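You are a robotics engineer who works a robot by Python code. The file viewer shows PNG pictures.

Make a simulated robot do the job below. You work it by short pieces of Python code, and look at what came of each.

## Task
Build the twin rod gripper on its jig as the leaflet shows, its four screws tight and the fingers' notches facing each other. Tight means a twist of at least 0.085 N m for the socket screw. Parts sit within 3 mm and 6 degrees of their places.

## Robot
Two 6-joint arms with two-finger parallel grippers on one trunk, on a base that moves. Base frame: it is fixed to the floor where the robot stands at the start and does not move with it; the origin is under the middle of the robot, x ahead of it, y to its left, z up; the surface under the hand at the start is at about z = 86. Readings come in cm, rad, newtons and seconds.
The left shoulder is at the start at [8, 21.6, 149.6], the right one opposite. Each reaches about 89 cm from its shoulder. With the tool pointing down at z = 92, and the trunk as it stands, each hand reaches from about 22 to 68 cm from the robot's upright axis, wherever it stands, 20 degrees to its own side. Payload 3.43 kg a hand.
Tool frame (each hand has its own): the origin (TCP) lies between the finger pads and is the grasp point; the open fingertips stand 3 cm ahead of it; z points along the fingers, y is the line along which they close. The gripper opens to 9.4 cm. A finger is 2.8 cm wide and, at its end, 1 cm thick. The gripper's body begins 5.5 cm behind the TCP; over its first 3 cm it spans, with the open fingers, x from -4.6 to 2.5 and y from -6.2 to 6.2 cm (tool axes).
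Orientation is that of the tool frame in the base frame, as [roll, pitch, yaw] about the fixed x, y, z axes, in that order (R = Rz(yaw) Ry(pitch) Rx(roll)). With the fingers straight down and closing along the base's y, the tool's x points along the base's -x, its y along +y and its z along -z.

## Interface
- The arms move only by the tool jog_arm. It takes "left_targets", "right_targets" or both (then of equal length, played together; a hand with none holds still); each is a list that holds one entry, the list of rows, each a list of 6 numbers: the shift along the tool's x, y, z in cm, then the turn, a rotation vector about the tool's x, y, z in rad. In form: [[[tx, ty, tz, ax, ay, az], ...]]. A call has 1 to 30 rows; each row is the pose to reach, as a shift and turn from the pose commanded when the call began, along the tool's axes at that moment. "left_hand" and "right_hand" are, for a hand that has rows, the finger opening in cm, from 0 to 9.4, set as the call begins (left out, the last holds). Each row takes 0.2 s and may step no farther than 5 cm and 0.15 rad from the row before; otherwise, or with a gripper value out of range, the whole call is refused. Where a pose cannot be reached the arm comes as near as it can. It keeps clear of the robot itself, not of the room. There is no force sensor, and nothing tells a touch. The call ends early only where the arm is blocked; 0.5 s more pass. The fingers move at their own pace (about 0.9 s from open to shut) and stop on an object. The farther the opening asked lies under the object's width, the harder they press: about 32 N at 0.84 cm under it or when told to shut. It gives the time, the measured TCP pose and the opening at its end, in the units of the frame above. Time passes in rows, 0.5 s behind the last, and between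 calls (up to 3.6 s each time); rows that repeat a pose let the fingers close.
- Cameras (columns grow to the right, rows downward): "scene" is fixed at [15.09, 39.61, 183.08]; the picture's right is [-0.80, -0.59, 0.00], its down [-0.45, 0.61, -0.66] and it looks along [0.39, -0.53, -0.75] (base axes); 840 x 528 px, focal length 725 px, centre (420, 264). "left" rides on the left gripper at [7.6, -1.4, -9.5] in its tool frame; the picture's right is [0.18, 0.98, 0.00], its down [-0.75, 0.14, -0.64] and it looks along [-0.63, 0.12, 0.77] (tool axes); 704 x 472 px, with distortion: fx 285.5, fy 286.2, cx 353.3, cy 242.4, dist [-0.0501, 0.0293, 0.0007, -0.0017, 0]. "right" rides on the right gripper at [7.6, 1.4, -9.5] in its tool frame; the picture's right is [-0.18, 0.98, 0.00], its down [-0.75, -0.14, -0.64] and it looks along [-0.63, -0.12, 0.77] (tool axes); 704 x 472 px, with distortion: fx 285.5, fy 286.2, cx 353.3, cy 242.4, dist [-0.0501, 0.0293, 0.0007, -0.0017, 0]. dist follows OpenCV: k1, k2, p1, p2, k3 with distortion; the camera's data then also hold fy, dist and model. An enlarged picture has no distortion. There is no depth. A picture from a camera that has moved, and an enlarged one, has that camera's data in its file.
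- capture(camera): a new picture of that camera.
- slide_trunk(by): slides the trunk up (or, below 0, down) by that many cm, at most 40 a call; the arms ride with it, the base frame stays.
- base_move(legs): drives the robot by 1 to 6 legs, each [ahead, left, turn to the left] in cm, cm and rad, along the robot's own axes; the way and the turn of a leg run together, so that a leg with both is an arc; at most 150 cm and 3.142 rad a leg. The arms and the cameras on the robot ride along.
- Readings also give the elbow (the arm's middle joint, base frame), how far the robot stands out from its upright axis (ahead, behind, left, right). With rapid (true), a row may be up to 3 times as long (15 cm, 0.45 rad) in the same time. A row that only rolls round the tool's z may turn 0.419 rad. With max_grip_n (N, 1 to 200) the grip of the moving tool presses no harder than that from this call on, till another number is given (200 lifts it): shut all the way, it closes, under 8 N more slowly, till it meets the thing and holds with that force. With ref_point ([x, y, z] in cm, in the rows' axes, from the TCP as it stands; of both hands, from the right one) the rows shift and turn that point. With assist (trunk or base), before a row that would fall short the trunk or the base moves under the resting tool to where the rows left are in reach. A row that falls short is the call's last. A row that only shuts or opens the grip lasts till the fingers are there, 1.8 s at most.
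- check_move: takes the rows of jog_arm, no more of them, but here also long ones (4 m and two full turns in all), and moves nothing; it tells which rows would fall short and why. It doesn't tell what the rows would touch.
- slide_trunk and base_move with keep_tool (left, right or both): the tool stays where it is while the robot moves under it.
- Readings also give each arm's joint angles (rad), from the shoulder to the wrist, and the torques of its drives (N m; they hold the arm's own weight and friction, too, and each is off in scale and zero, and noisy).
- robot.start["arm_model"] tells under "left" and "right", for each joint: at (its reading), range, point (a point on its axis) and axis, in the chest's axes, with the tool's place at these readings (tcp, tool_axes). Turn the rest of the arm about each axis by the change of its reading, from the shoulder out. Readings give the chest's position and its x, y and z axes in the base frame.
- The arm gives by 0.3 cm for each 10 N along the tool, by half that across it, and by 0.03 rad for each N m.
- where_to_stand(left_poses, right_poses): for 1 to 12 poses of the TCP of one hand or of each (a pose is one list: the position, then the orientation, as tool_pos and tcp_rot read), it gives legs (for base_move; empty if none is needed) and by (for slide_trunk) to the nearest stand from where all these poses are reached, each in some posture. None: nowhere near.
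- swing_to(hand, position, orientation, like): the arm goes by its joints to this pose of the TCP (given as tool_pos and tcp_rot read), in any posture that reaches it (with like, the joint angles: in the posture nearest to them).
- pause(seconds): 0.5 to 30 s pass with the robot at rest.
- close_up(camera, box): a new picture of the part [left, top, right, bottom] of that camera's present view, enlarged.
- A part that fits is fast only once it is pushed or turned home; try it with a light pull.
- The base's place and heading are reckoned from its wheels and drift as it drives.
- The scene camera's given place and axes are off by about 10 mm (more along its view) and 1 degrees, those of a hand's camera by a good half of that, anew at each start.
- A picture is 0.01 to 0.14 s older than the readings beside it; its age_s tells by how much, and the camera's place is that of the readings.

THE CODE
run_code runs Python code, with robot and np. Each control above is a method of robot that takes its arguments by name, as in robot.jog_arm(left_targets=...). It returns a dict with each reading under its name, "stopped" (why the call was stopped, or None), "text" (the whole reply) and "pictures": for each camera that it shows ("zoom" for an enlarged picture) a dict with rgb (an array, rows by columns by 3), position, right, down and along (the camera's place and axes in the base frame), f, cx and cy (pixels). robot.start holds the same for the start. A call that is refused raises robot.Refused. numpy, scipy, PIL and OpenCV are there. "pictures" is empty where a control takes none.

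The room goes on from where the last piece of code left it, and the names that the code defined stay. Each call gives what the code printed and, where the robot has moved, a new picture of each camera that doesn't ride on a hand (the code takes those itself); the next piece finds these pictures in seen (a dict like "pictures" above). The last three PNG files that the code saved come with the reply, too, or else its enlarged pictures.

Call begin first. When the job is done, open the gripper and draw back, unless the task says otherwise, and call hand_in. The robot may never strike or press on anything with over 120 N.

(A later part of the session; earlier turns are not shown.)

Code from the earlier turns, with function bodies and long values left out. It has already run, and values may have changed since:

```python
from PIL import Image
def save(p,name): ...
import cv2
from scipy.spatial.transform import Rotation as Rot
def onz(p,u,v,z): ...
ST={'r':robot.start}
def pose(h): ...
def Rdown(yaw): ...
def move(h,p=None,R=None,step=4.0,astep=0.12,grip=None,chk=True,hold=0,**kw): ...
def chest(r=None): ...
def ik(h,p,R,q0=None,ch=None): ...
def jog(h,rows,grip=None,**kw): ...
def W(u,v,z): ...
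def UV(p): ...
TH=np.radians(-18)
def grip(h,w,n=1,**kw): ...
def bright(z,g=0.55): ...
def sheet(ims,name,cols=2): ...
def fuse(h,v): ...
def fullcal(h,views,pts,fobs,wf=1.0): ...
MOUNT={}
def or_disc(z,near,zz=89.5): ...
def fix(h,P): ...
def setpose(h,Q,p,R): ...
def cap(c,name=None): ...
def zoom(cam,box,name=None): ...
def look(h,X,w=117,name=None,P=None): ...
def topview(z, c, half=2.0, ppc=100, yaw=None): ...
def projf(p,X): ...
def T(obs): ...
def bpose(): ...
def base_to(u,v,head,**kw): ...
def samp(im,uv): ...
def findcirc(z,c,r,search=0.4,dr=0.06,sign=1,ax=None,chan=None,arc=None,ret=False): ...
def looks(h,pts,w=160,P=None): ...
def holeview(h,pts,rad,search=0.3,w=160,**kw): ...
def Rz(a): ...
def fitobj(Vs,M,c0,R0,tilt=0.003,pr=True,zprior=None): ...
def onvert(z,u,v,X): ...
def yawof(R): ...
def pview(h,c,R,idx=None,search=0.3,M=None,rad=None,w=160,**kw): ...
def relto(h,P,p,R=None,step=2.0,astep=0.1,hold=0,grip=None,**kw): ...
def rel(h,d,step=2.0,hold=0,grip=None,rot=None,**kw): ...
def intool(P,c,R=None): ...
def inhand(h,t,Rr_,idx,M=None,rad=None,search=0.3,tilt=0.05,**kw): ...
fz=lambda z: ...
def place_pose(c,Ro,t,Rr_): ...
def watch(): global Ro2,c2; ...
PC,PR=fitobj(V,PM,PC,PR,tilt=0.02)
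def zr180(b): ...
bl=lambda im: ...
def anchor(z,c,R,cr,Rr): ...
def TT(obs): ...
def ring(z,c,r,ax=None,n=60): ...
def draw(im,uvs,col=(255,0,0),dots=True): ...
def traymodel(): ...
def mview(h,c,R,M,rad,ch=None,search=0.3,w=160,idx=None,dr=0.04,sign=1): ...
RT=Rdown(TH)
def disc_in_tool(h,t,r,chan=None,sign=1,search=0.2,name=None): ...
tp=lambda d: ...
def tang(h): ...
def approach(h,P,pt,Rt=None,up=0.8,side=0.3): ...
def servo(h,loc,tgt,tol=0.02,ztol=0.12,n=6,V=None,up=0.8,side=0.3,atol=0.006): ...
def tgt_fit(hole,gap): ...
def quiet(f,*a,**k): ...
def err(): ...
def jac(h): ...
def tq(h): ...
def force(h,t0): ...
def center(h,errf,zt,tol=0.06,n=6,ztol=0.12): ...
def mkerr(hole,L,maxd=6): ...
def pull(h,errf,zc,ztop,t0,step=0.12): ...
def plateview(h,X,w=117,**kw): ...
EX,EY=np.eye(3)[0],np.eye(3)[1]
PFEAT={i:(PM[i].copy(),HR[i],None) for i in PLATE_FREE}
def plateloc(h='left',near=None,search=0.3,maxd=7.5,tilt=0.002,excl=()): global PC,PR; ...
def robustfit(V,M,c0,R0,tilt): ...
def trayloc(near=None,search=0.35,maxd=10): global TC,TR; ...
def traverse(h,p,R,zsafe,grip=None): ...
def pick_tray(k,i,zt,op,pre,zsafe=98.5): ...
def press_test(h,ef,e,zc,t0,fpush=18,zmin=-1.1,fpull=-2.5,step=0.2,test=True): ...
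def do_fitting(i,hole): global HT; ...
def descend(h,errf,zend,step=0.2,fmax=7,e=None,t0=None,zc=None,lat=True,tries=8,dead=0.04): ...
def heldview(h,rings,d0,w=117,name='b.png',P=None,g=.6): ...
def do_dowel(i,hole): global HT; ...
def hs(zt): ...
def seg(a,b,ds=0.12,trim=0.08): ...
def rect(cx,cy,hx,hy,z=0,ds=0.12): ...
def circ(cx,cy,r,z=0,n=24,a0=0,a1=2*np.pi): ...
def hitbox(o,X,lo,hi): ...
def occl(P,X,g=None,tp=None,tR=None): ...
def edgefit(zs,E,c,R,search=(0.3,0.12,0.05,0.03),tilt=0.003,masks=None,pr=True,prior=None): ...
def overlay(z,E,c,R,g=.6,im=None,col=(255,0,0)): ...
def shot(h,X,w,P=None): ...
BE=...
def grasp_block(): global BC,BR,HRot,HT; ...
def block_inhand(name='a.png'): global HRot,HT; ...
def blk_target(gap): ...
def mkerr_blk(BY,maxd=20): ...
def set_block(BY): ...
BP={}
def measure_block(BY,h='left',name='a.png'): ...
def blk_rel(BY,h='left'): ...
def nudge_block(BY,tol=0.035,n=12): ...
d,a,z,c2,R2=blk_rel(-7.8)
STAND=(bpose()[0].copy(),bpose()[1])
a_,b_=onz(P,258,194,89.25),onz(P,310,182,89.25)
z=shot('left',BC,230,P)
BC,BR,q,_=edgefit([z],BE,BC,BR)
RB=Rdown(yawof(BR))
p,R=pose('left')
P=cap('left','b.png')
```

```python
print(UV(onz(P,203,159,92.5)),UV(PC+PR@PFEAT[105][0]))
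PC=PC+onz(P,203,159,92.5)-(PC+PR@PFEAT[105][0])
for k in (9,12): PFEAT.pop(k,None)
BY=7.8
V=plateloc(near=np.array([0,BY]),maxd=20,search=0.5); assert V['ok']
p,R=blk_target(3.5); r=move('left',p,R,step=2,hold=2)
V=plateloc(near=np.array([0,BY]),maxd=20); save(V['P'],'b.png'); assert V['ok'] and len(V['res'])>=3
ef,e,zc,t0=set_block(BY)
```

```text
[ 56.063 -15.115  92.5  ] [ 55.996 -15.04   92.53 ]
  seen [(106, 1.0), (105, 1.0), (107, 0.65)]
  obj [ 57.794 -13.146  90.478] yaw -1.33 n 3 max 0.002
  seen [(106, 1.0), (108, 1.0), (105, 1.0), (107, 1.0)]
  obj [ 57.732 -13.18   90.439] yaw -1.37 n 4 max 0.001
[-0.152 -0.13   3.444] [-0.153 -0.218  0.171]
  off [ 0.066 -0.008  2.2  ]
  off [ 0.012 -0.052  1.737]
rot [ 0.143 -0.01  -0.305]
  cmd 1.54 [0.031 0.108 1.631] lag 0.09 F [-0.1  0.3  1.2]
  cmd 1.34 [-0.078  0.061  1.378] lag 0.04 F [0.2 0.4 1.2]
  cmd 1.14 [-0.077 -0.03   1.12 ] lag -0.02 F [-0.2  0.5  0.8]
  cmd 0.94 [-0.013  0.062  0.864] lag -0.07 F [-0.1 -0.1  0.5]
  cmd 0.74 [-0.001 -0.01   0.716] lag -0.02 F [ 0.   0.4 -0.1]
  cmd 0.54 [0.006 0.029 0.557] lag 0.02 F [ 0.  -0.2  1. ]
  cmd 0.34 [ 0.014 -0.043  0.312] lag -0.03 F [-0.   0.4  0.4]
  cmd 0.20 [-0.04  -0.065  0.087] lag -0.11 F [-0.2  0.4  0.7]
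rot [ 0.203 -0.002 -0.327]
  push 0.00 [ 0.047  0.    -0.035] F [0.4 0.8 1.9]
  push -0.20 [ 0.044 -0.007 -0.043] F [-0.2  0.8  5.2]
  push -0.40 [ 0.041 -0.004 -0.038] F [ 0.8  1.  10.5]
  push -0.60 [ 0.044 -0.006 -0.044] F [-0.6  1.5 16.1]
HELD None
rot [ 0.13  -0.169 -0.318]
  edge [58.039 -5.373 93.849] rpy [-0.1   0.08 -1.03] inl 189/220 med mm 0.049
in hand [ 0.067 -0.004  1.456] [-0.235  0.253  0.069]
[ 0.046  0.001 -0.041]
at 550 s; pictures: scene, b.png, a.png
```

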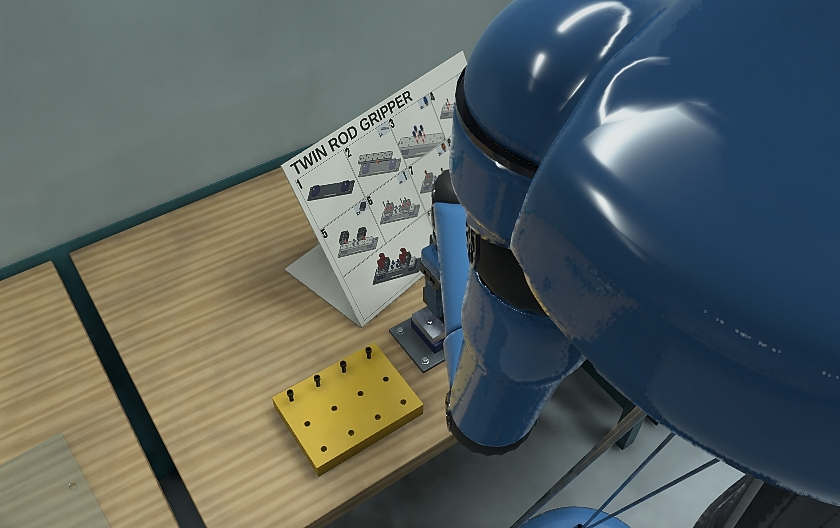

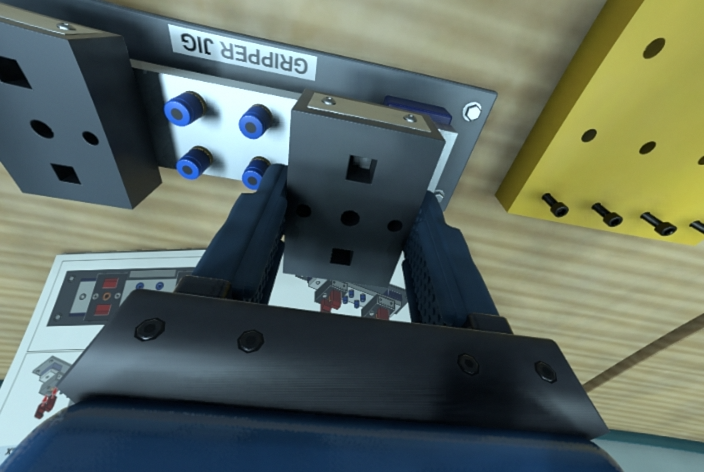

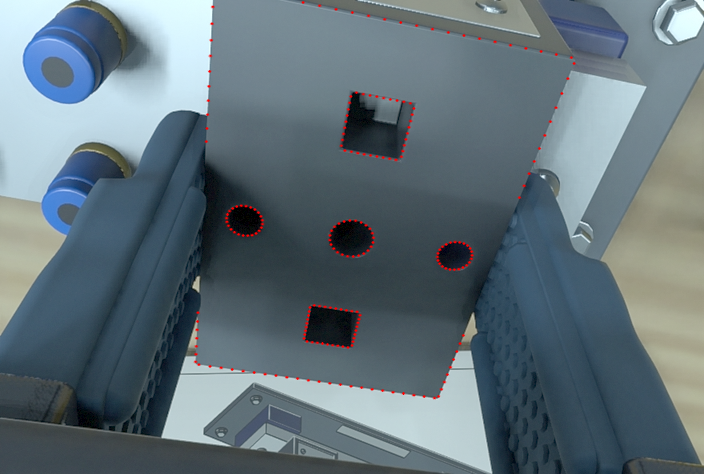

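```python
grip('left',6.9); rel('left',[0,0,4.0],hold=2)
t,Rr_,zA=measure_block(7.8)
ims=[]
for BY in (7.8,-7.8):
    r=move('left',PC+PR@[6.3,BY+1.0,10.5],RT,grip=9.4,hold=3)
    t,Rr_,zC=measure_block(BY); BP[BY]=(t,Rr_)
    ims.append(bright(look('left',PC+PR@[0,BY,3.3],w=130),.45))
sheet(ims,'b.png')
```

```text
seen [(106, 1.0), (105, 1.0), (107, 1.0)]
  obj [ 57.731 -13.221  90.539] yaw -1.36 n 3 max 0.001
  edge [57.976 -5.421 93.85 ] rpy [-0.07  0.06 -1.02] inl 217/250 med mm 0.051
block on plate [0.063 7.805 3.307] [-0.094  0.093  0.34 ]
  seen [(106, 1.0), (108, 1.0)]
  obj [ 57.75  -13.238  90.503] yaw -1.35 n 2 max 0.000
  edge [57.97  -5.438 93.841] rpy [-0.01  0.01 -0.93] inl 155/175 med mm 0.050
block on plate [0.04  7.805 3.334] [-0.04   0.05   0.416]
  seen [(106, 1.0), (108, 1.0), (105, 1.0), (107, 1.0)]
  obj [ 57.703 -13.21   90.536] yaw -1.40 n 4 max 0.001
  edge [ 57.46  -21.001  93.874] rpy [-0.01  0.15 -1.36] inl 143/173 med mm 0.067
block on plate [-0.05  -7.794  3.34 ] [-0.023  0.179  0.039]
at 555 s; pictures: scene, a.png, b.png
```

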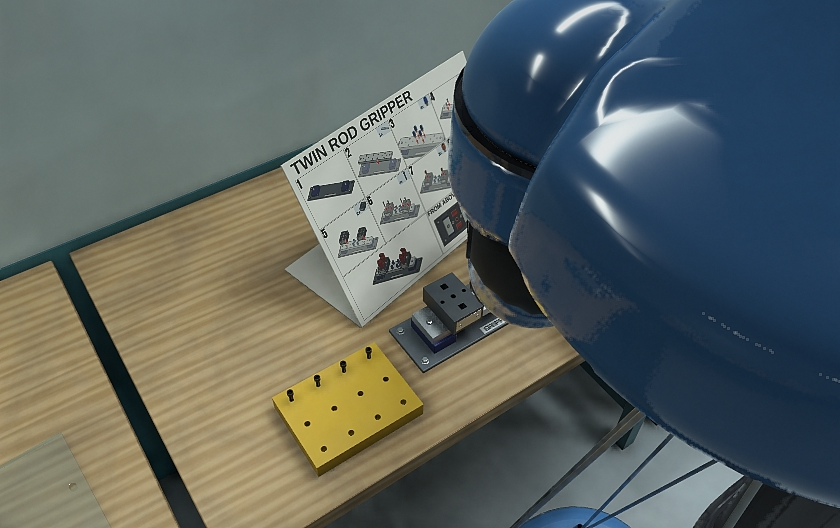

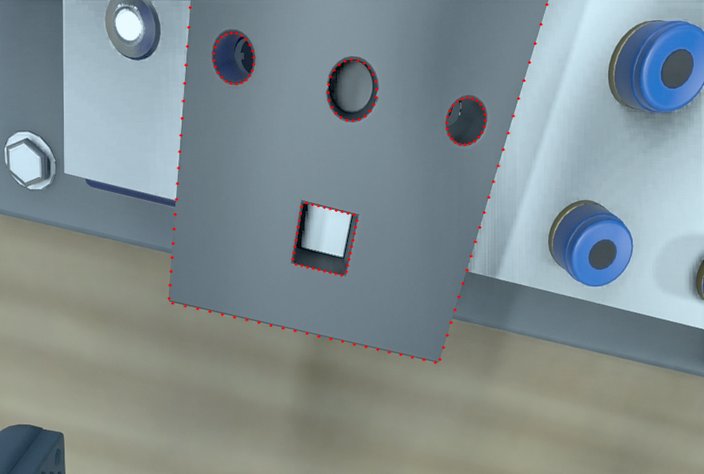

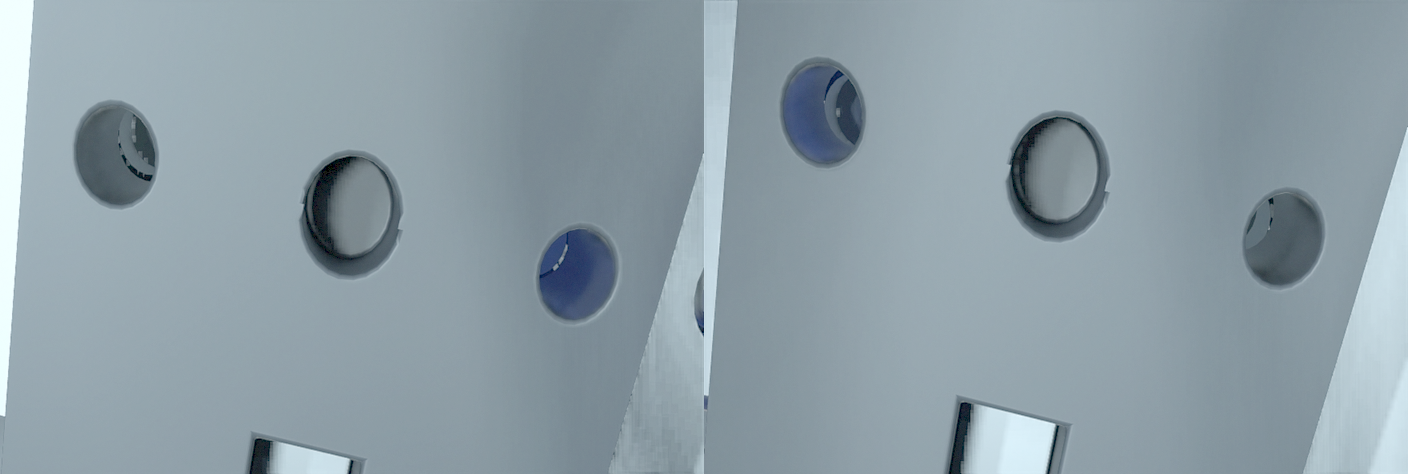

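```python
traverse('left',W(53,-3,101),RT,101); r=move('left',W(56,14,100),RT,hold=2)
V=trayloc(search=0.6); assert V['ok']
t0_=pick_tray('s',0,2.35,2.8,1.5,zsafe=96)
rel('left',[0,0,0.6],step=0.15); rel('left',[0,0,2.4],step=0.3); print(ST['r']['left_joint torques'])
rel('left',[0,0,1.0],step=0.3)
HT=np.array([t0_[0],0,t0_[2]])
z=heldview('left',[(0,0.5),(0.6,0.5),(4.5,0.3)],2.2,g=.5)
```

```text
seen [(('d', 0), 1.0), (('d', 1), 0.99), (('d', 2), 1.0), (('d', 3), 1.0), (('f', 0), 1.0), (('f', 1), 1.0), (('f', 2), 1.0), (('f', 3), 1.0)]
  obj [54.348 16.81  90.69 ] yaw -1.25 n 8 max 0.002
  seen [(('d', 2), 0.81), (('d', 3), 1.0), (('f', 0), 1.0), (('f', 1), 1.0), (('f', 2), 1.0), (('f', 3), 1.0)]
  obj [54.376 16.826 90.676] yaw -1.23 n 6 max 0.001
  off [-0.082  0.058  0.462]
  off [-0.039 -0.089 -0.019]
  off [ 0.041 -0.005  0.044]
top in tool [0.037 0.009 2.391]
grip 1.54 0.85
[-0.63, 9.55, 0.5, 7.48, 0.24, -0.15, 0.1]
at 571 s; pictures: scene, b.png
```

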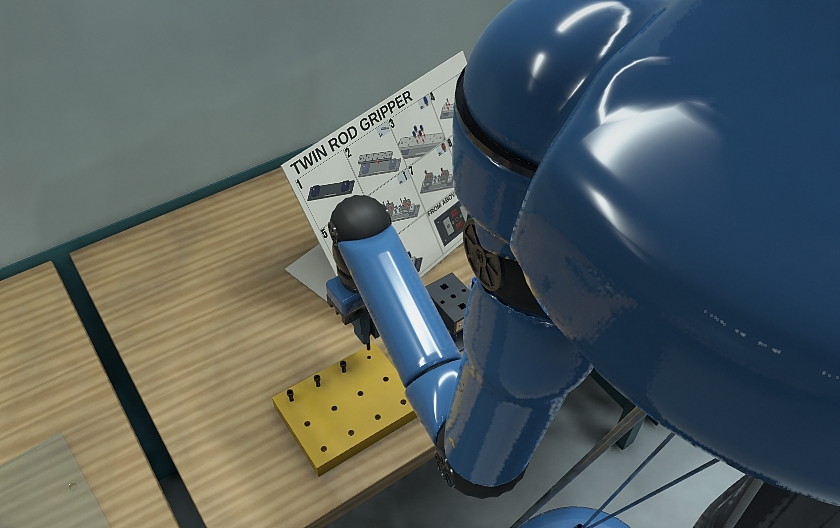

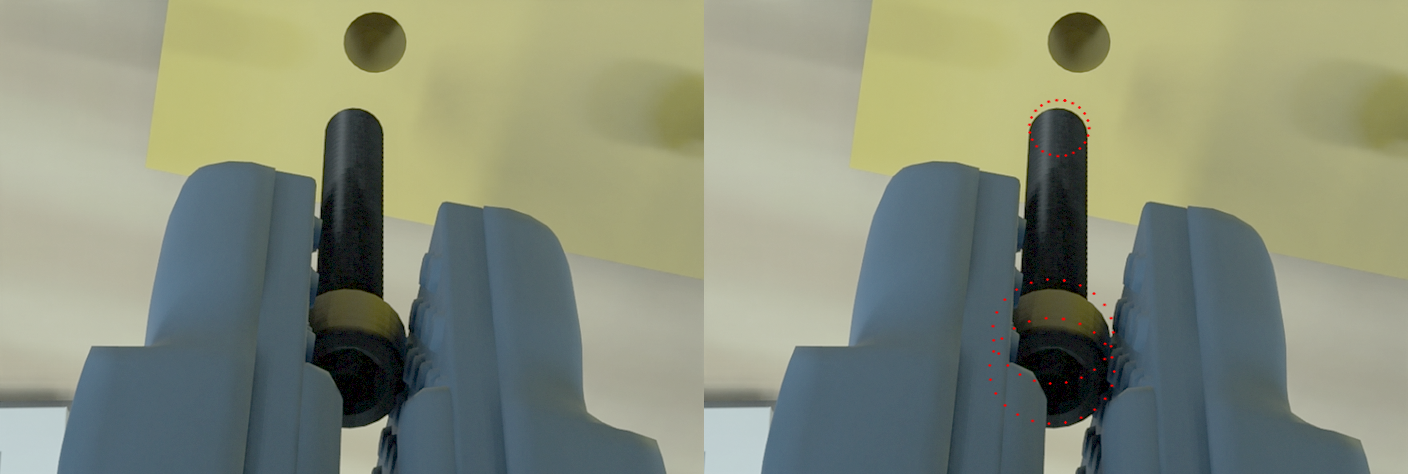

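```python
SH=[(-7.8,-9.9),(-7.8,-5.7),(7.8,5.7),(7.8,9.9)]
def shole(k,top=True):
    BY,y=SH[k]; t,Rr_=BP[BY]; X=t+Rr_@[0,y-BY,0]; return np.array([X[0],X[1],3.38])
k=0
def sidepose(X,yaw=np.pi/2,tilt=0.85,off=(2,0,16)):
    R=Rdown(TH+yaw)@Rot.from_rotvec([0,-tilt,0]).as_matrix(); return X-R@np.array(off,float),R
Xw=PC+PR@shole(0)+[0,0,1.5]
ps,Rs=sidepose(Xw); print(UV(ps),UV(ps+Rs@MOUNT['right'][0]),ik('right',ps,Rs))
r=move('right',W(55,-38,102),Rdown(TH+np.pi/2),astep=0.14)
r=move('right',ps,Rs)
p,R=pose('left'); move('left',[p[0],p[1],102.3],RT,step=2)
r=move('left',W(55,0,102.3),RT); r=move('left',np.r_[(PC+PR@shole(0))[:2],102.3],RT,hold=3)
V=plateloc(near=np.array([0,-9.9]),maxd=20); zl=shot('left',V['P']['tp']+V['P']['tR']@(HT+[0,0,3]),130,V['P'])
PRr=cap('right','a.png'); zr=shot('right',Xw+[0,0,1],200,PRr)
sheet([bright(zl,.5),bright(zr,.6)],'b.png')
```

```text
[ 57.41  -33.801 107.476] [ 55.866 -44.866 108.07 ] (array([ 0.556,  0.041,  0.   ,  1.838,  0.91 , -2.007, -1.7  ]), np.float64(4.583062401856655))
!! right hand out of reach, approached as far as the arm can: row 1 (row 1: joint 5 at its end (1 is at the shoulder); short by 0.6 cm and 0.052 rad)
  seen [(106, 1.0), (108, 1.0), (105, 1.0), (107, 1.0)]
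  obj [ 57.718 -13.16   90.516] yaw -1.34 n 4 max 0.001
at 579 s; pictures: scene, a.png, b.png
```

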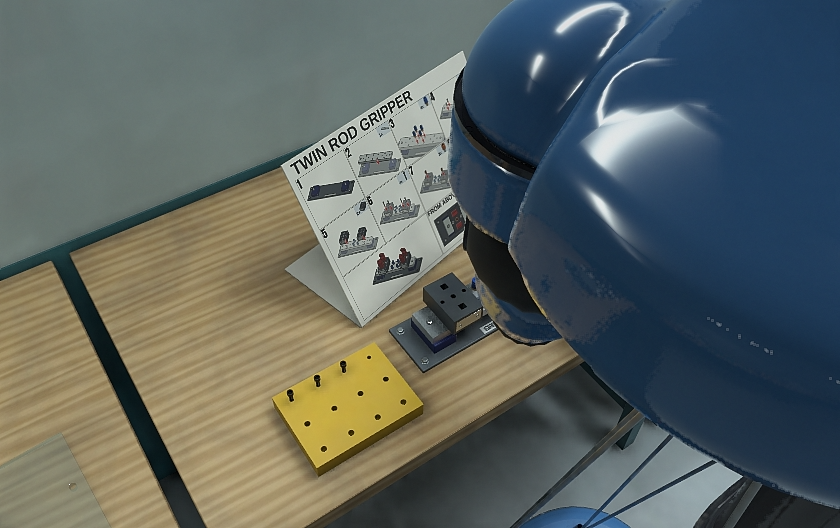

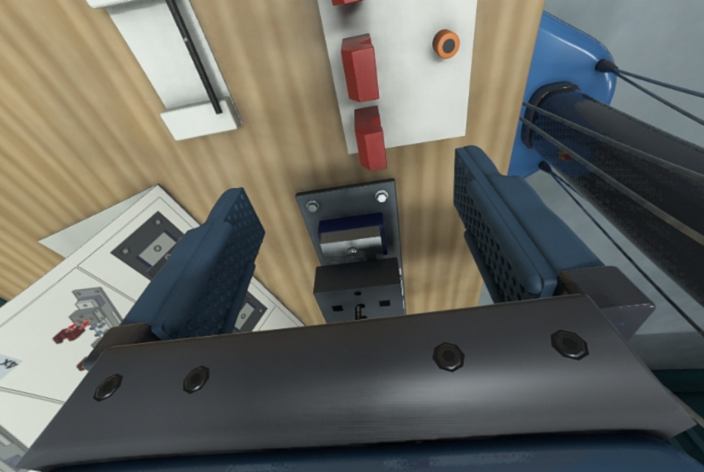

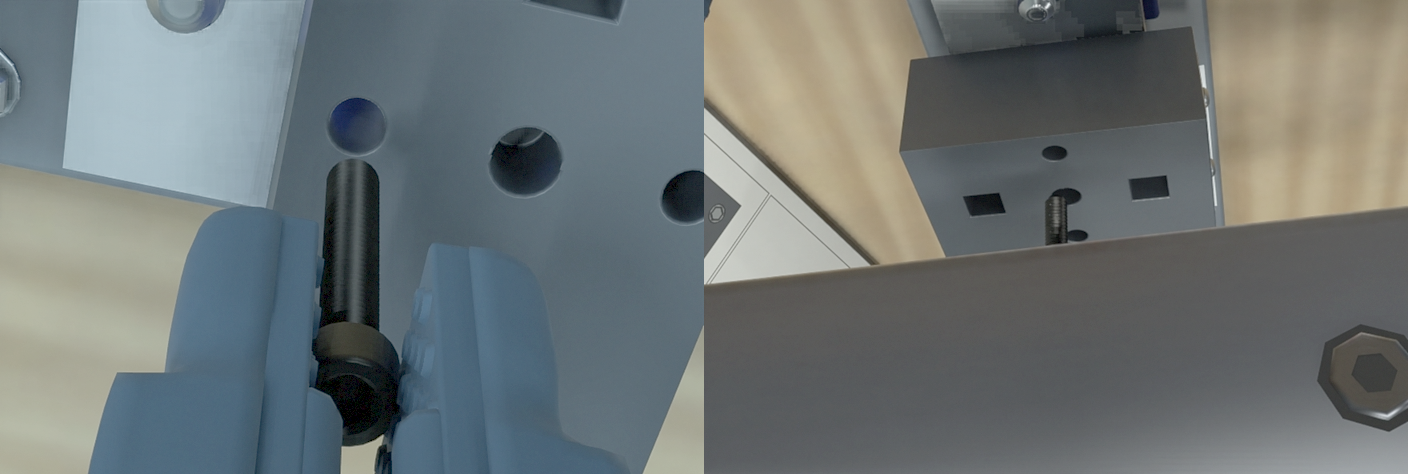

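```python
for tilt in (0.3,0.45,0.6,0.8):
  for yaw in (np.pi/2,1.3):
    for off in [(-4,0,11),(-2,0,12),(0,0,13),(-7,0,9)]:
        ps,Rs=sidepose(Xw,yaw,tilt,off); q,e=ik('right',ps,Rs); cam=ps+Rs@MOUNT['right'][0]; d=Xw-cam
        if e<0.02: print(tilt,round(yaw,2),off,'tcp',UV(ps).round(1),'cam',UV(cam).round(1),'elev %.0f'%np.degrees(np.arcsin(-d[2]/np.linalg.norm(d))),'q5 %.2f'%q[5])
```

```text
0.3 1.3 (-7, 0, 9) tcp [ 54.9 -32.1 101.9] cam [ 51.  -40.5 108.2] elev 35 q5 -1.97
0.45 1.3 (-4, 0, 11) tcp [ 55.2 -31.2 103.6] cam [ 51.  -40.4 108.4] elev 35 q5 -2.00
0.45 1.3 (-7, 0, 9) tcp [ 54.7 -32.9 100.5] cam [ 50.5 -42.1 105.3] elev 26 q5 -1.93
0.6 1.3 (-4, 0, 11) tcp [ 54.9 -32.3 102.2] cam [ 50.5 -42.  105.5] elev 27 q5 -1.97
0.6 1.3 (-2, 0, 12) tcp [ 55.2 -31.2 104.2] cam [ 50.8 -41.  107.5] elev 32 q5 -2.01
0.6 1.3 (-7, 0, 9) tcp [ 54.5 -33.6  98.9] cam [ 50.2 -43.3 102.2] elev 18 q5 -1.91
0.8 1.57 (-7, 0, 9) tcp [ 57.4 -34.4  96.7] cam [ 55.9 -45.5  97.8] elev 6 q5 -2.00
0.8 1.3 (-4, 0, 11) tcp [ 54.6 -33.4 100.2] cam [ 50.1 -43.6 101.4] elev 15 q5 -1.96
0.8 1.3 (-2, 0, 12) tcp [ 54.7 -32.7 102.3] cam [ 50.3 -42.9 103.5] elev 21 q5 -1.99
0.8 1.3 (-7, 0, 9) tcp [ 54.4 -34.   96.7] cam [ 49.9 -44.2  97.8] elev 6 q5 -1.89
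at 579 s; pictures: none, as the robot has not moved
```

```python
ps,Rs=sidepose(Xw,1.3,0.7,(-4,0,11.5)); print(UV(ps),ik('right',ps,Rs))
r=move('right',W(54.5,-37,100),Rdown(TH+1.3)); r=move('right',ps,Rs,hold=3)
V=plateloc(near=np.array([0,-9.9]),maxd=20); zl=shot('left',V['P']['tp']+V['P']['tR']@(HT+[0,0,3]),130,V['P'])
PRr=cap('right','a.png'); zr=shot('right',Xw+[0,0,0.8],220,PRr)
Image.fromarray(bright(zr,.6)).save('b.png')
```

```text
[ 54.61  -33.187 101.632] (array([ 0.587, -0.07 ,  0.   ,  1.9  ,  0.727, -1.979, -1.65 ]), np.float64(2.1290725774255102e-13))
  seen [(106, 1.0), (108, 1.0), (105, 1.0), (107, 1.0)]
  obj [ 57.733 -13.178  90.512] yaw -1.36 n 4 max 0.001
at 582 s; pictures: scene, a.png, b.png
```

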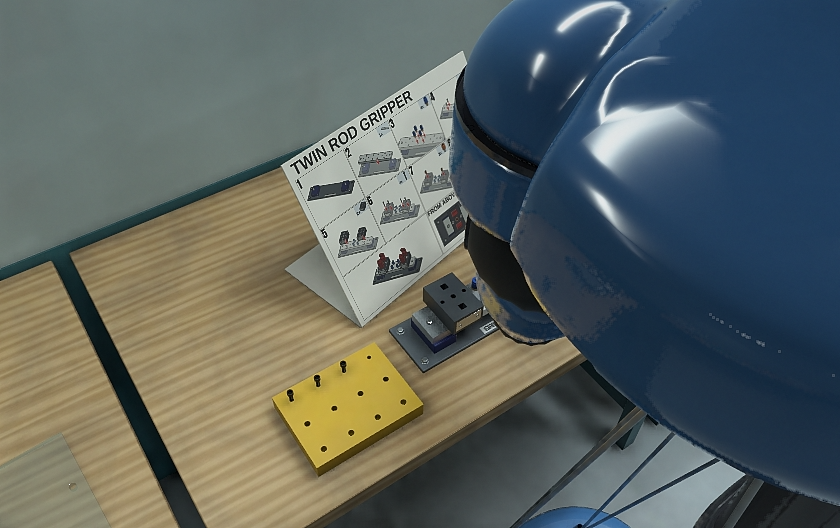

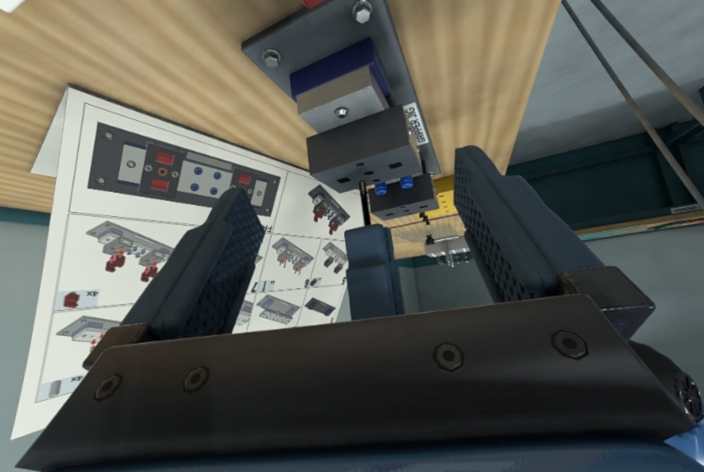

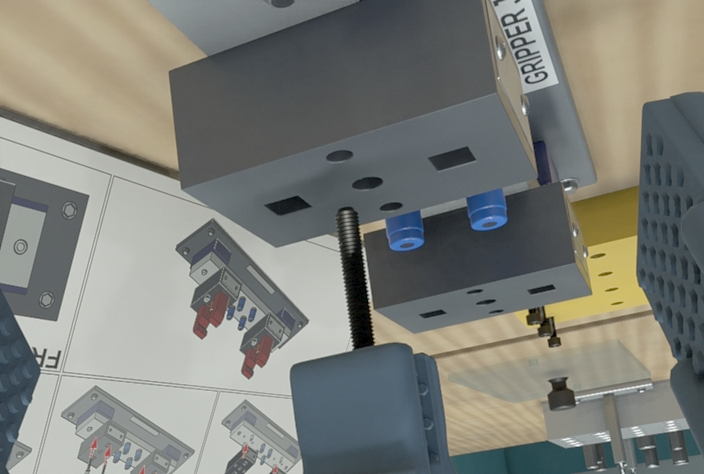

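```python
def silh(z,a,b,r,ds=0.06):
    """silhouette edge points (with tangents) of a cylinder from a to b, as seen in z"""
    ax=(b-a)/np.linalg.norm(b-a); w=z['position']-(a+b)/2; w-=ax*(w@ax); D=np.linalg.norm(w); w/=D; n=np.cross(ax,w); k=r/D
    return np.vstack([seg(a+r*(s*n*np.sqrt(1-k*k)+k*w),b+r*(s*n*np.sqrt(1-k*k)+k*w),ds,0.02) for s in(-1,1)])
def edgepts(z,E,sr=0.12,dark=None):
    g=cv2.GaussianBlur(np.log(z['rgb'].astype(np.float32)+10),(0,0),1.0); gx=cv2.Sobel(g,cv2.CV_32F,1,0,ksize=3)/8; gy=cv2.Sobel(g,cv2.CV_32F,0,1,ksize=3)/8
    X=E[:,:3]; uv=projf(z,X); t=projf(z,X+0.01*E[:,3:])-uv; t/=np.linalg.norm(t,axis=1)[:,None]; n=np.c_[-t[:,1],t[:,0]]
    ppc=z['f']/np.mean((X-z['position'])@z['along']); s=np.arange(-sr*ppc,sr*ppc,0.25); Q=uv[:,None]+s[None,:,None]*n[:,None]
    d=np.linalg.norm(samp(gx,Q)*n[:,0,None,None]+samp(gy,Q)*n[:,1,None,None],axis=2); j=d.argmax(1)
    return Q[np.arange(len(j)),j],d.max(1)
BE2=np.vstack([BE,seg((-4.2,-2.9,0),(-4.2,-2.9,-3.3)),seg((4.2,-2.9,0),(4.2,-2.9,-3.3)),seg((-2.8,-2.9,-3.37),(2.8,-2.9,-3.37),0.25)])
cB=PC+PR@BP[-7.8][0]; cB[2]=PC[2]+3.37; RBk=PR@BP[-7.8][1]
c2,R2,q,_=edgefit([zr],BE2,cB,RBk,tilt=0.004)
zr2=shot('right',Xw+[0,0,1.2],117,PRr); zrA=anchor(zr2,c2,R2,cB,RBk)
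Image.fromarray(overlay(zr,BE2,c2,R2)).save('a.png')
P=V['P']; tp=lambda d:P['tp']+P['tR']@(HT+[0,0,d])
sheet([draw(bright(z,.55),[projf(z,silh(z,tp(1.0),tp(4.5),0.3,0.2)[:,:3]),ring(z,tp(4.5),0.3,n=16)]) for z in(zl,zrA)],'b.png')
```

```text
edge [ 57.407 -21.081  94.01 ] rpy [ 0.26  0.14 -1.41] inl 257/316 med mm 0.066
at 582 s; pictures: a.png, b.png
```

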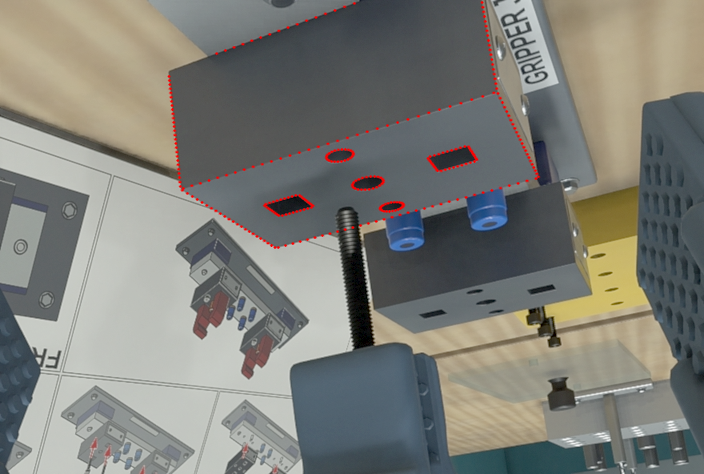

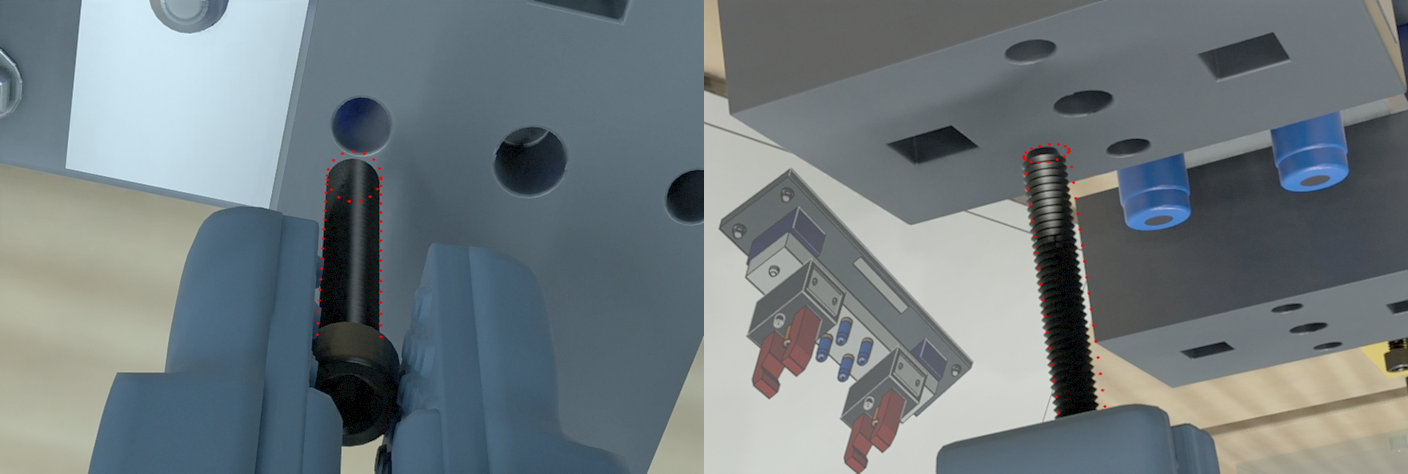

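```python
def mkerr_pt(X,tipfn,maxd=20):
    def f():
        V=quiet(plateloc,near=np.array(X),maxd=maxd); P=V['P']; assert V['ok']; f.P=P
        return UV(P['tp']+P['tR']@tipfn()-(PC+PR@np.array(X)))
    return f
HT=np.array([0.02,0,2.39])
ef=mkerr_pt(shole(0),lambda:HT+[0,0,4.5])
e=center('left',ef,0.3,tol=0.06)
e,zc,t0=descend('left',ef,-0.5,step=0.2,e=e,fmax=5)
assert e[2]-zc<0.3
e,zc,t0=descend('left',ef,-3.1,step=0.45,e=e,t0=t0,zc=zc,fmax=5,dead=0.06)
Image.fromarray(bright(shot('right',PC+PR@shole(0)+[0,0,0.5],117),.55)[::-1,::-1]).save('a.png')
```

```text
off [-0.028 -0.074  1.495]
  off [-0.085 -0.04   0.352]
  off [-0.097  0.107  0.425]
  off [-0.136 -0.003  0.248]
  off [-0.123 -0.014  0.263]
  off [-0.042  0.062  0.334]
  off* [-0.022  0.04   0.266]
  cmd 0.07 [0.017 0.017 0.093] lag 0.03 F [ 0.3 -0.2  0. ]
  cmd -0.13 [-0.1   -0.017 -0.051] lag 0.08 F [ 0.1 -0.4  0. ]
  cmd -0.33 [ 0.006  0.044 -0.304] lag 0.03 F [-0.3 -0.2  0.3]
  cmd -0.50 [ 0.064  0.041 -0.468] lag 0.03 F [ 0.8 -0.4 -1.6]
  cmd -0.95 [-0.061 -0.064 -0.937] lag 0.01 F [ 0.1  0.  -0.7]
  cmd -1.40 [ 0.072  0.025 -1.314] lag 0.09 F [-0.   0.5  0. ]
  cmd -1.85 [ 0.071 -0.026 -1.823] lag 0.03 F [-0.2  0.1  0.4]
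  cmd -2.30 [-0.05  0.05 -2.22] lag 0.08 F [-0.1  0.1  0.1]
  cmd -2.75 [ 0.046 -0.093 -2.809] lag -0.06 F [ 0.9  0.5 -1.1]
  cmd -3.10 [ 0.016  0.1   -3.008] lag 0.09 F [ 0.2 -0.3 -0.1]
at 596 s; pictures: scene, a.png
```

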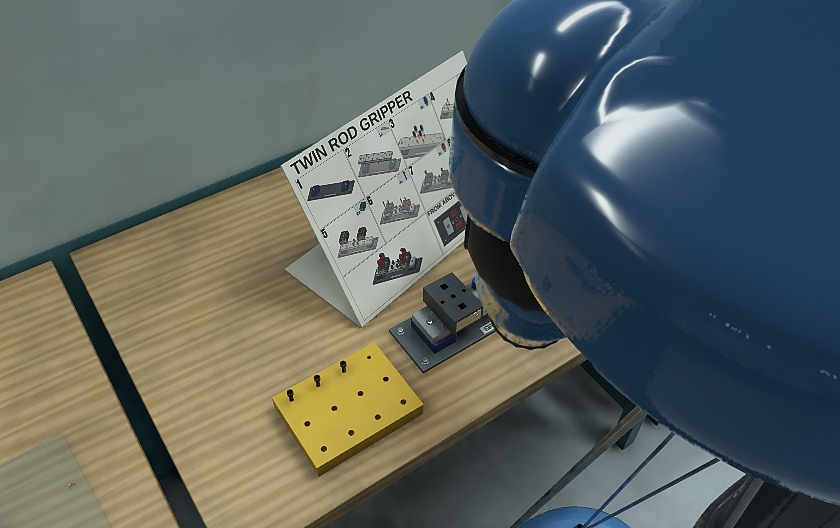

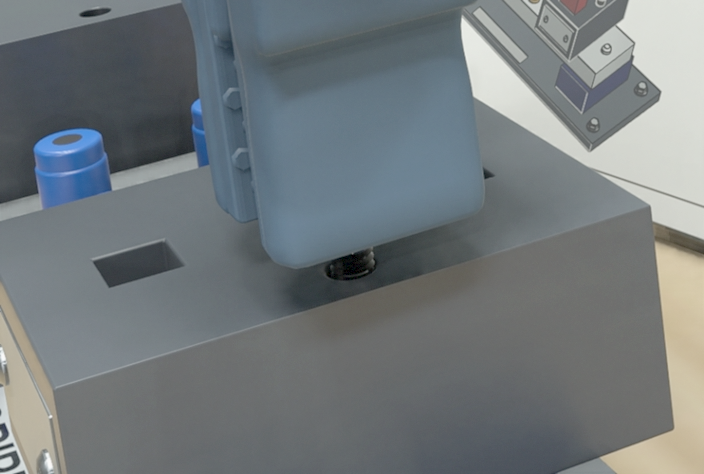

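```python
ef=mkerr_pt([0,-9.9,0],lambda:HT+[0,0,4.5]); zc+=3.38
e,zc,t0=descend('left',ef,-0.75,step=0.12,t0=t0,zc=zc,fmax=5,dead=0.04,tries=3)
z=heldview('left',[(0,0.5),(0.6,0.5)],1.0,g=.5)
Image.fromarray(bright(shot('right',PC+PR@shole(0)+[0,0,0.5],117),.55)[::-1,::-1]).save('a.png')
```

```text
cmd 0.16 [-0.001 -0.052  0.136] lag -0.02 F [ 0.8 -0.3 -0.3]
  cmd 0.04 [-0.056 -0.009  0.009] lag -0.03 F [0.6 0.  0.3]
  cmd -0.08 [-0.044  0.007 -0.075] lag 0.00 F [-0.7  1.2  2. ]
  cmd -0.20 [-0.045  0.005 -0.074] lag 0.13 F [-0.6  1.1  3.9]
  cmd -0.32 [-0.043  0.003 -0.078] lag 0.24 F [-1.   2.   8.4]
  cmd -0.44 [-0.045 -0.    -0.071] lag 0.37 F [-3.2  0.5 10. ]
  cmd -0.44 [-0.045  0.    -0.079] lag 0.36 F [-1.9  3.3  9.8]
  cmd -0.44 [-0.048  0.001 -0.077] lag 0.36 F [-3.1  1.3  6.7]
  cmd -0.44 [-0.051  0.002 -0.084] lag 0.36 F [-5.4 -1.5  6.9]
at 600 s; pictures: scene, b.png, a.png
```

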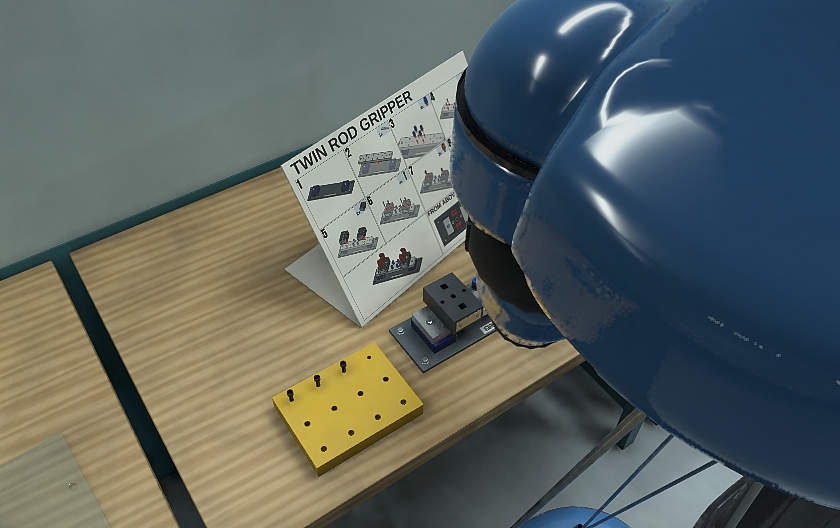

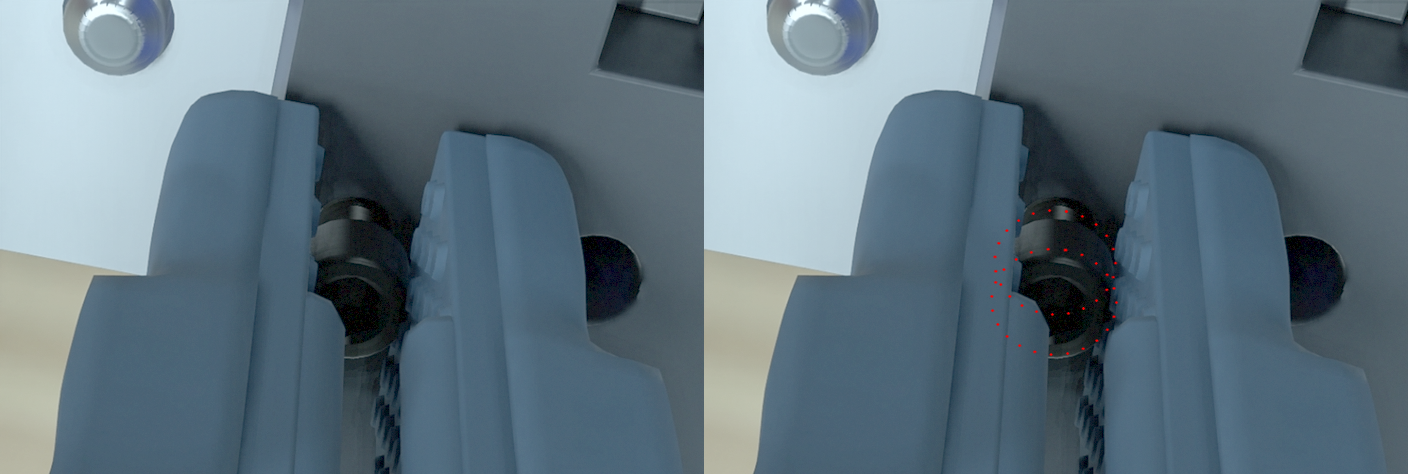

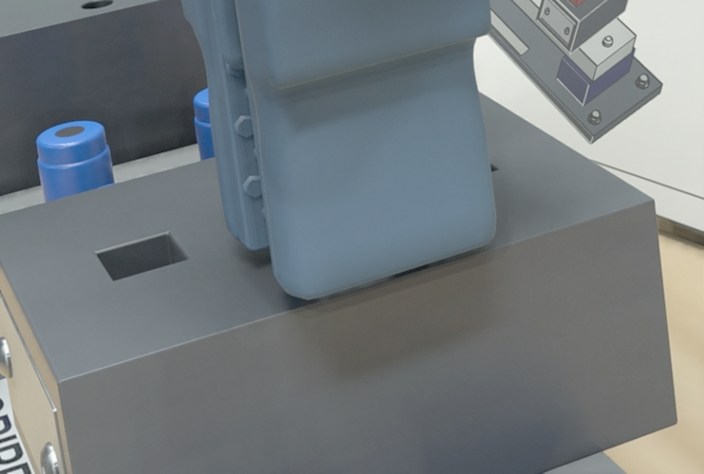

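```python
rel('left',W(-0.11,0,0.15))
r=move('right',W(54,-38,100),Rdown(TH+1.3)); r=move('right',W(53,-43,101),Rdown(TH),astep=0.14)
print(ef(),force('left',t0),ST['r']['left_joint angles'])
def twist(h,a,dz=0,step=0.2,**kw):
    n=max(1,int(np.ceil(abs(a)/step))); r=None
    while n>0:
        m=min(n,int(2.8/step),28); da=a/n; dd=dz/n
        r=jog(h,[[0,0,dd*k,0,0,da*k] for k in range(1,m+1)],**kw); a-=da*m; dz-=dd*m; n-=m
        if r['stopped']: break
    return r
def ef2():
    try: return ef()
    except AssertionError: return None
for k in range(4):
    twist('left',0.85,0.0135); print(ef2(),force('left',t0).round(1),'q7',ST['r']['left_joint angles'][6],'tq7',tq('left')[5])
cap('left','a.png');
```

```text
[-0.049  0.003 -0.096] [-3.342  0.269  4.653] [-0.85, 0.445, 0.0, 1.232, 0.003, -1.681, 0.86]
[-0.049  0.03  -0.102] [-3.  -0.8  0.4] q7 0.01 tq7 0.05
None [-3.7  0.9  5.3] q7 -0.834 tq7 0.06
[ 0.004  0.029 -0.148] [-3.2 -2.5  2.6] q7 -1.686 tq7 0.05
[ 0.03  -0.014 -0.159] [-1.8 -0.7  3.2] q7 -2.539 tq7 0.13
at 610 s; pictures: scene, a.png
```

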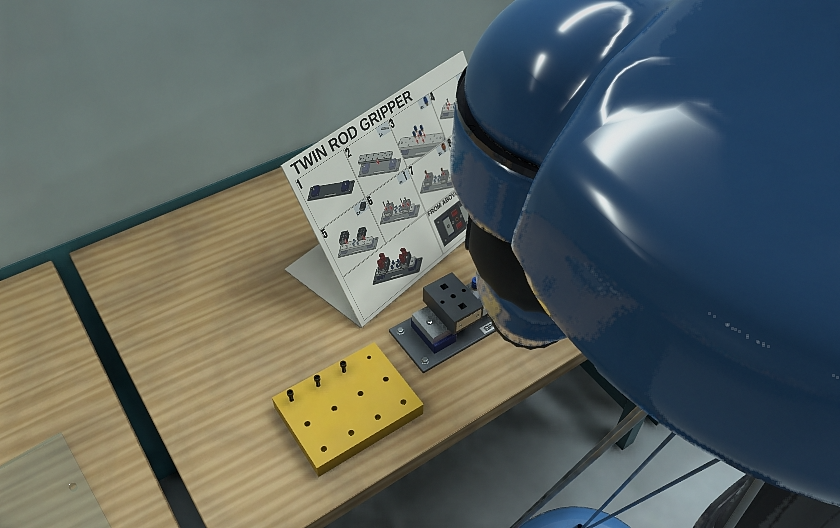

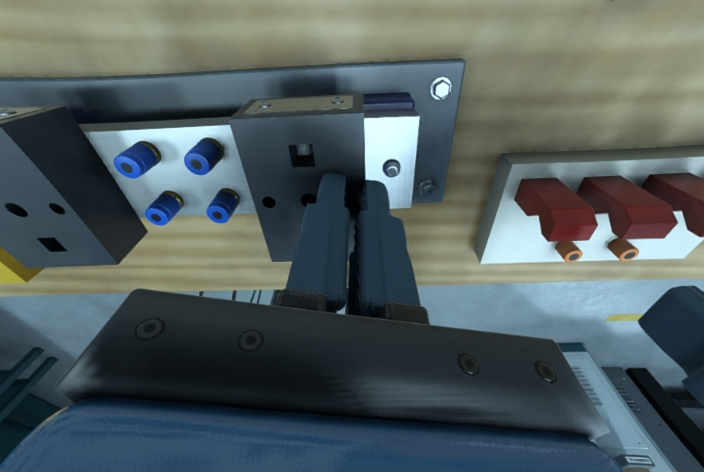

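```python
def q7(h='left'): return ST['r'][h+'_joint angles'][6]
def tcp_on_plate(h='left'):
    V=quiet(plateloc,h,near=np.zeros(3),maxd=20)
    if not V['ok']: return None,V
    return PR.T@(V['P']['tp']+V['P']['tR']@[0,0,2.7]-PC),V
def stroke(y,ztip=0.28,qs=2.85,qe=-2.85,parts=4,pitch=0.1,h='left'):
    grip(h,2.0); rel(h,[0,0,0.25]); 
    twist(h,q7(h)-0.8,step=0.4)            # camera on my side: look and centre
    for k in range(4):
        t,V=tcp_on_plate(h); d=np.array([0,y,3.38+0.3+ztip])-t
        if np.hypot(*d[:2])<0.08 and abs(d[2])<0.07: break
        rel(h,PR@(d*[.7,.7,1 if k==0 else .7]),hold=2)
    z=shot(h,PC+PR@[0,y,4.0],90,V['P']); ims.append(bright(z,.45))
    twist(h,q7(h)-qs,step=0.4); t0=tq(h); g=(grip(h,1.4),grip(h,0)); out=[]
    for k in range(parts):
        a=(qs-qe)/parts; twist(h,a,a/2/np.pi*pitch,step=0.25); t,V=tcp_on_plate(h)
        out.append('z %s Fz %.1f tq7 %.2f'%('-' if t is None else '%.3f'%(t[2]-3.68),force(h,t0)[2],tq(h)[5]))
    print('start',d.round(2),g,'|',' | '.join(out))
ims=[]
stroke(-9.9); stroke(-9.9)
sheet(ims,'a.png')
```

```text
start [-0.07 -0.02  0.05] (1.43, 0.85) | z 0.316 Fz 1.6 tq7 0.03 | z 0.283 Fz 0.5 tq7 0.05 | z - Fz -0.5 tq7 0.06 | z 0.231 Fz -0.3 tq7 0.03
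start [-0.03  0.05  0.03] (1.45, 0.89) | z 0.229 Fz 0.3 tq7 0.06 | z 0.204 Fz 0.8 tq7 0.05 | z - Fz 0.4 tq7 0.06 | z 0.177 Fz -1.8 tq7 0.04
at 639 s; pictures: scene, a.png
```

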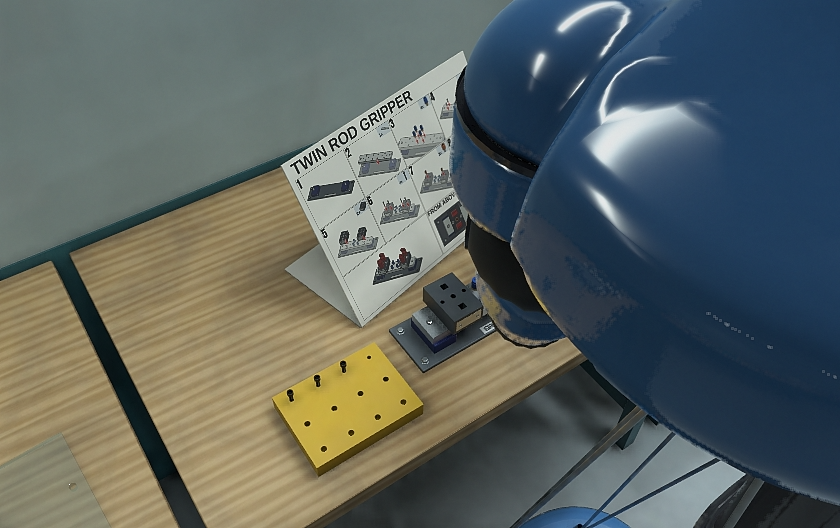

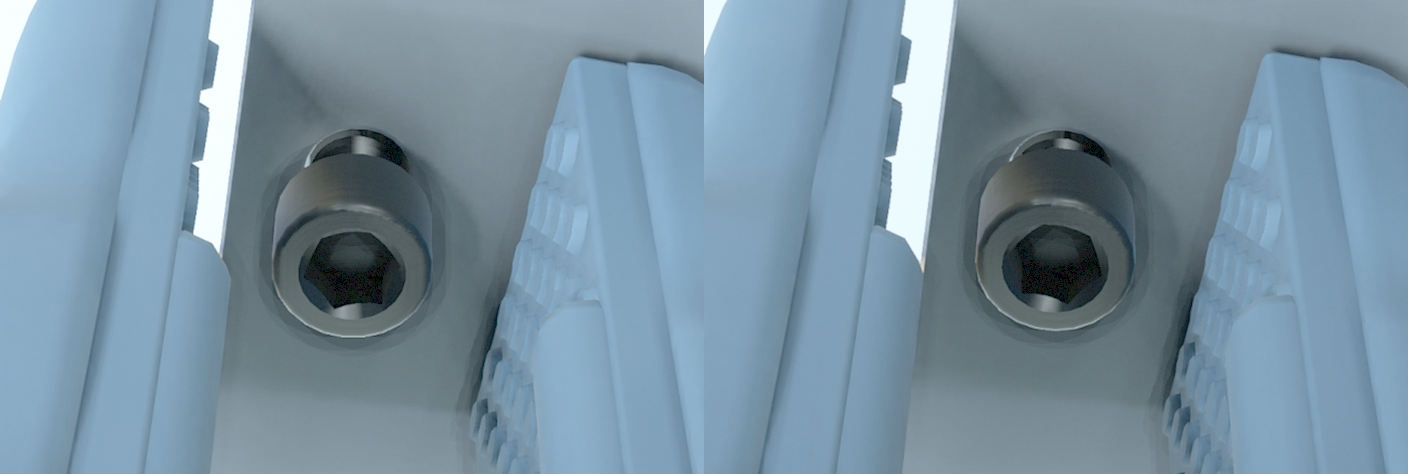

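```python
def headz(y,h='left',z0=4.2,span=0.45,V=None,r=0.49):
    if V is None: V=quiet(plateloc,h,near=np.zeros(3),maxd=20); assert V['ok']
    z=anchor(shot(h,PC+PR@[0,y,z0-0.2],90,V['P']),PC,PR,np.zeros(3),np.eye(3))
    w=np.array([0,y,0])-z['position']; a=np.arctan2(w[1],w[0]); g=cv2.GaussianBlur(np.log(z['rgb'].astype(np.float32).mean(2)+8),(0,0),1.0)
    zs=np.arange(z0-span,z0+span,0.005); th=a+np.linspace(-0.9,0.9,25); sc=[]
    for zz in zs:
        P_=lambda rr:projf(z,np.c_[rr*np.cos(th),y+rr*np.sin(th),np.full(25,zz)])[None]
        sc.append(np.mean(samp(g,P_(r+0.012))-samp(g,P_(r-0.012))))
    sc=np.array(sc); zz=zs[np.abs(sc).argmax()]
    im=draw(bright(z,.45),[ring(z,[0,y,zz],r,(EX,EY),24),ring(z,[0,y,zz-0.57],0.5,(EX,EY),24)]); im=draw(im,[ring(z,[0,y,3.38],0.345,(EX,EY),16)],(0,255,0))
    return zz,im,z
grip('left',2.0); rel('left',[0,0,0.25]); twist('left',q7()-0.8,step=0.4)
zz,im,z=headz(-9.9); print(zz); sheet([bright(z,.45),im],'a.png')
```

```text
4.20999999999999
at 643 s; pictures: scene, a.png
```

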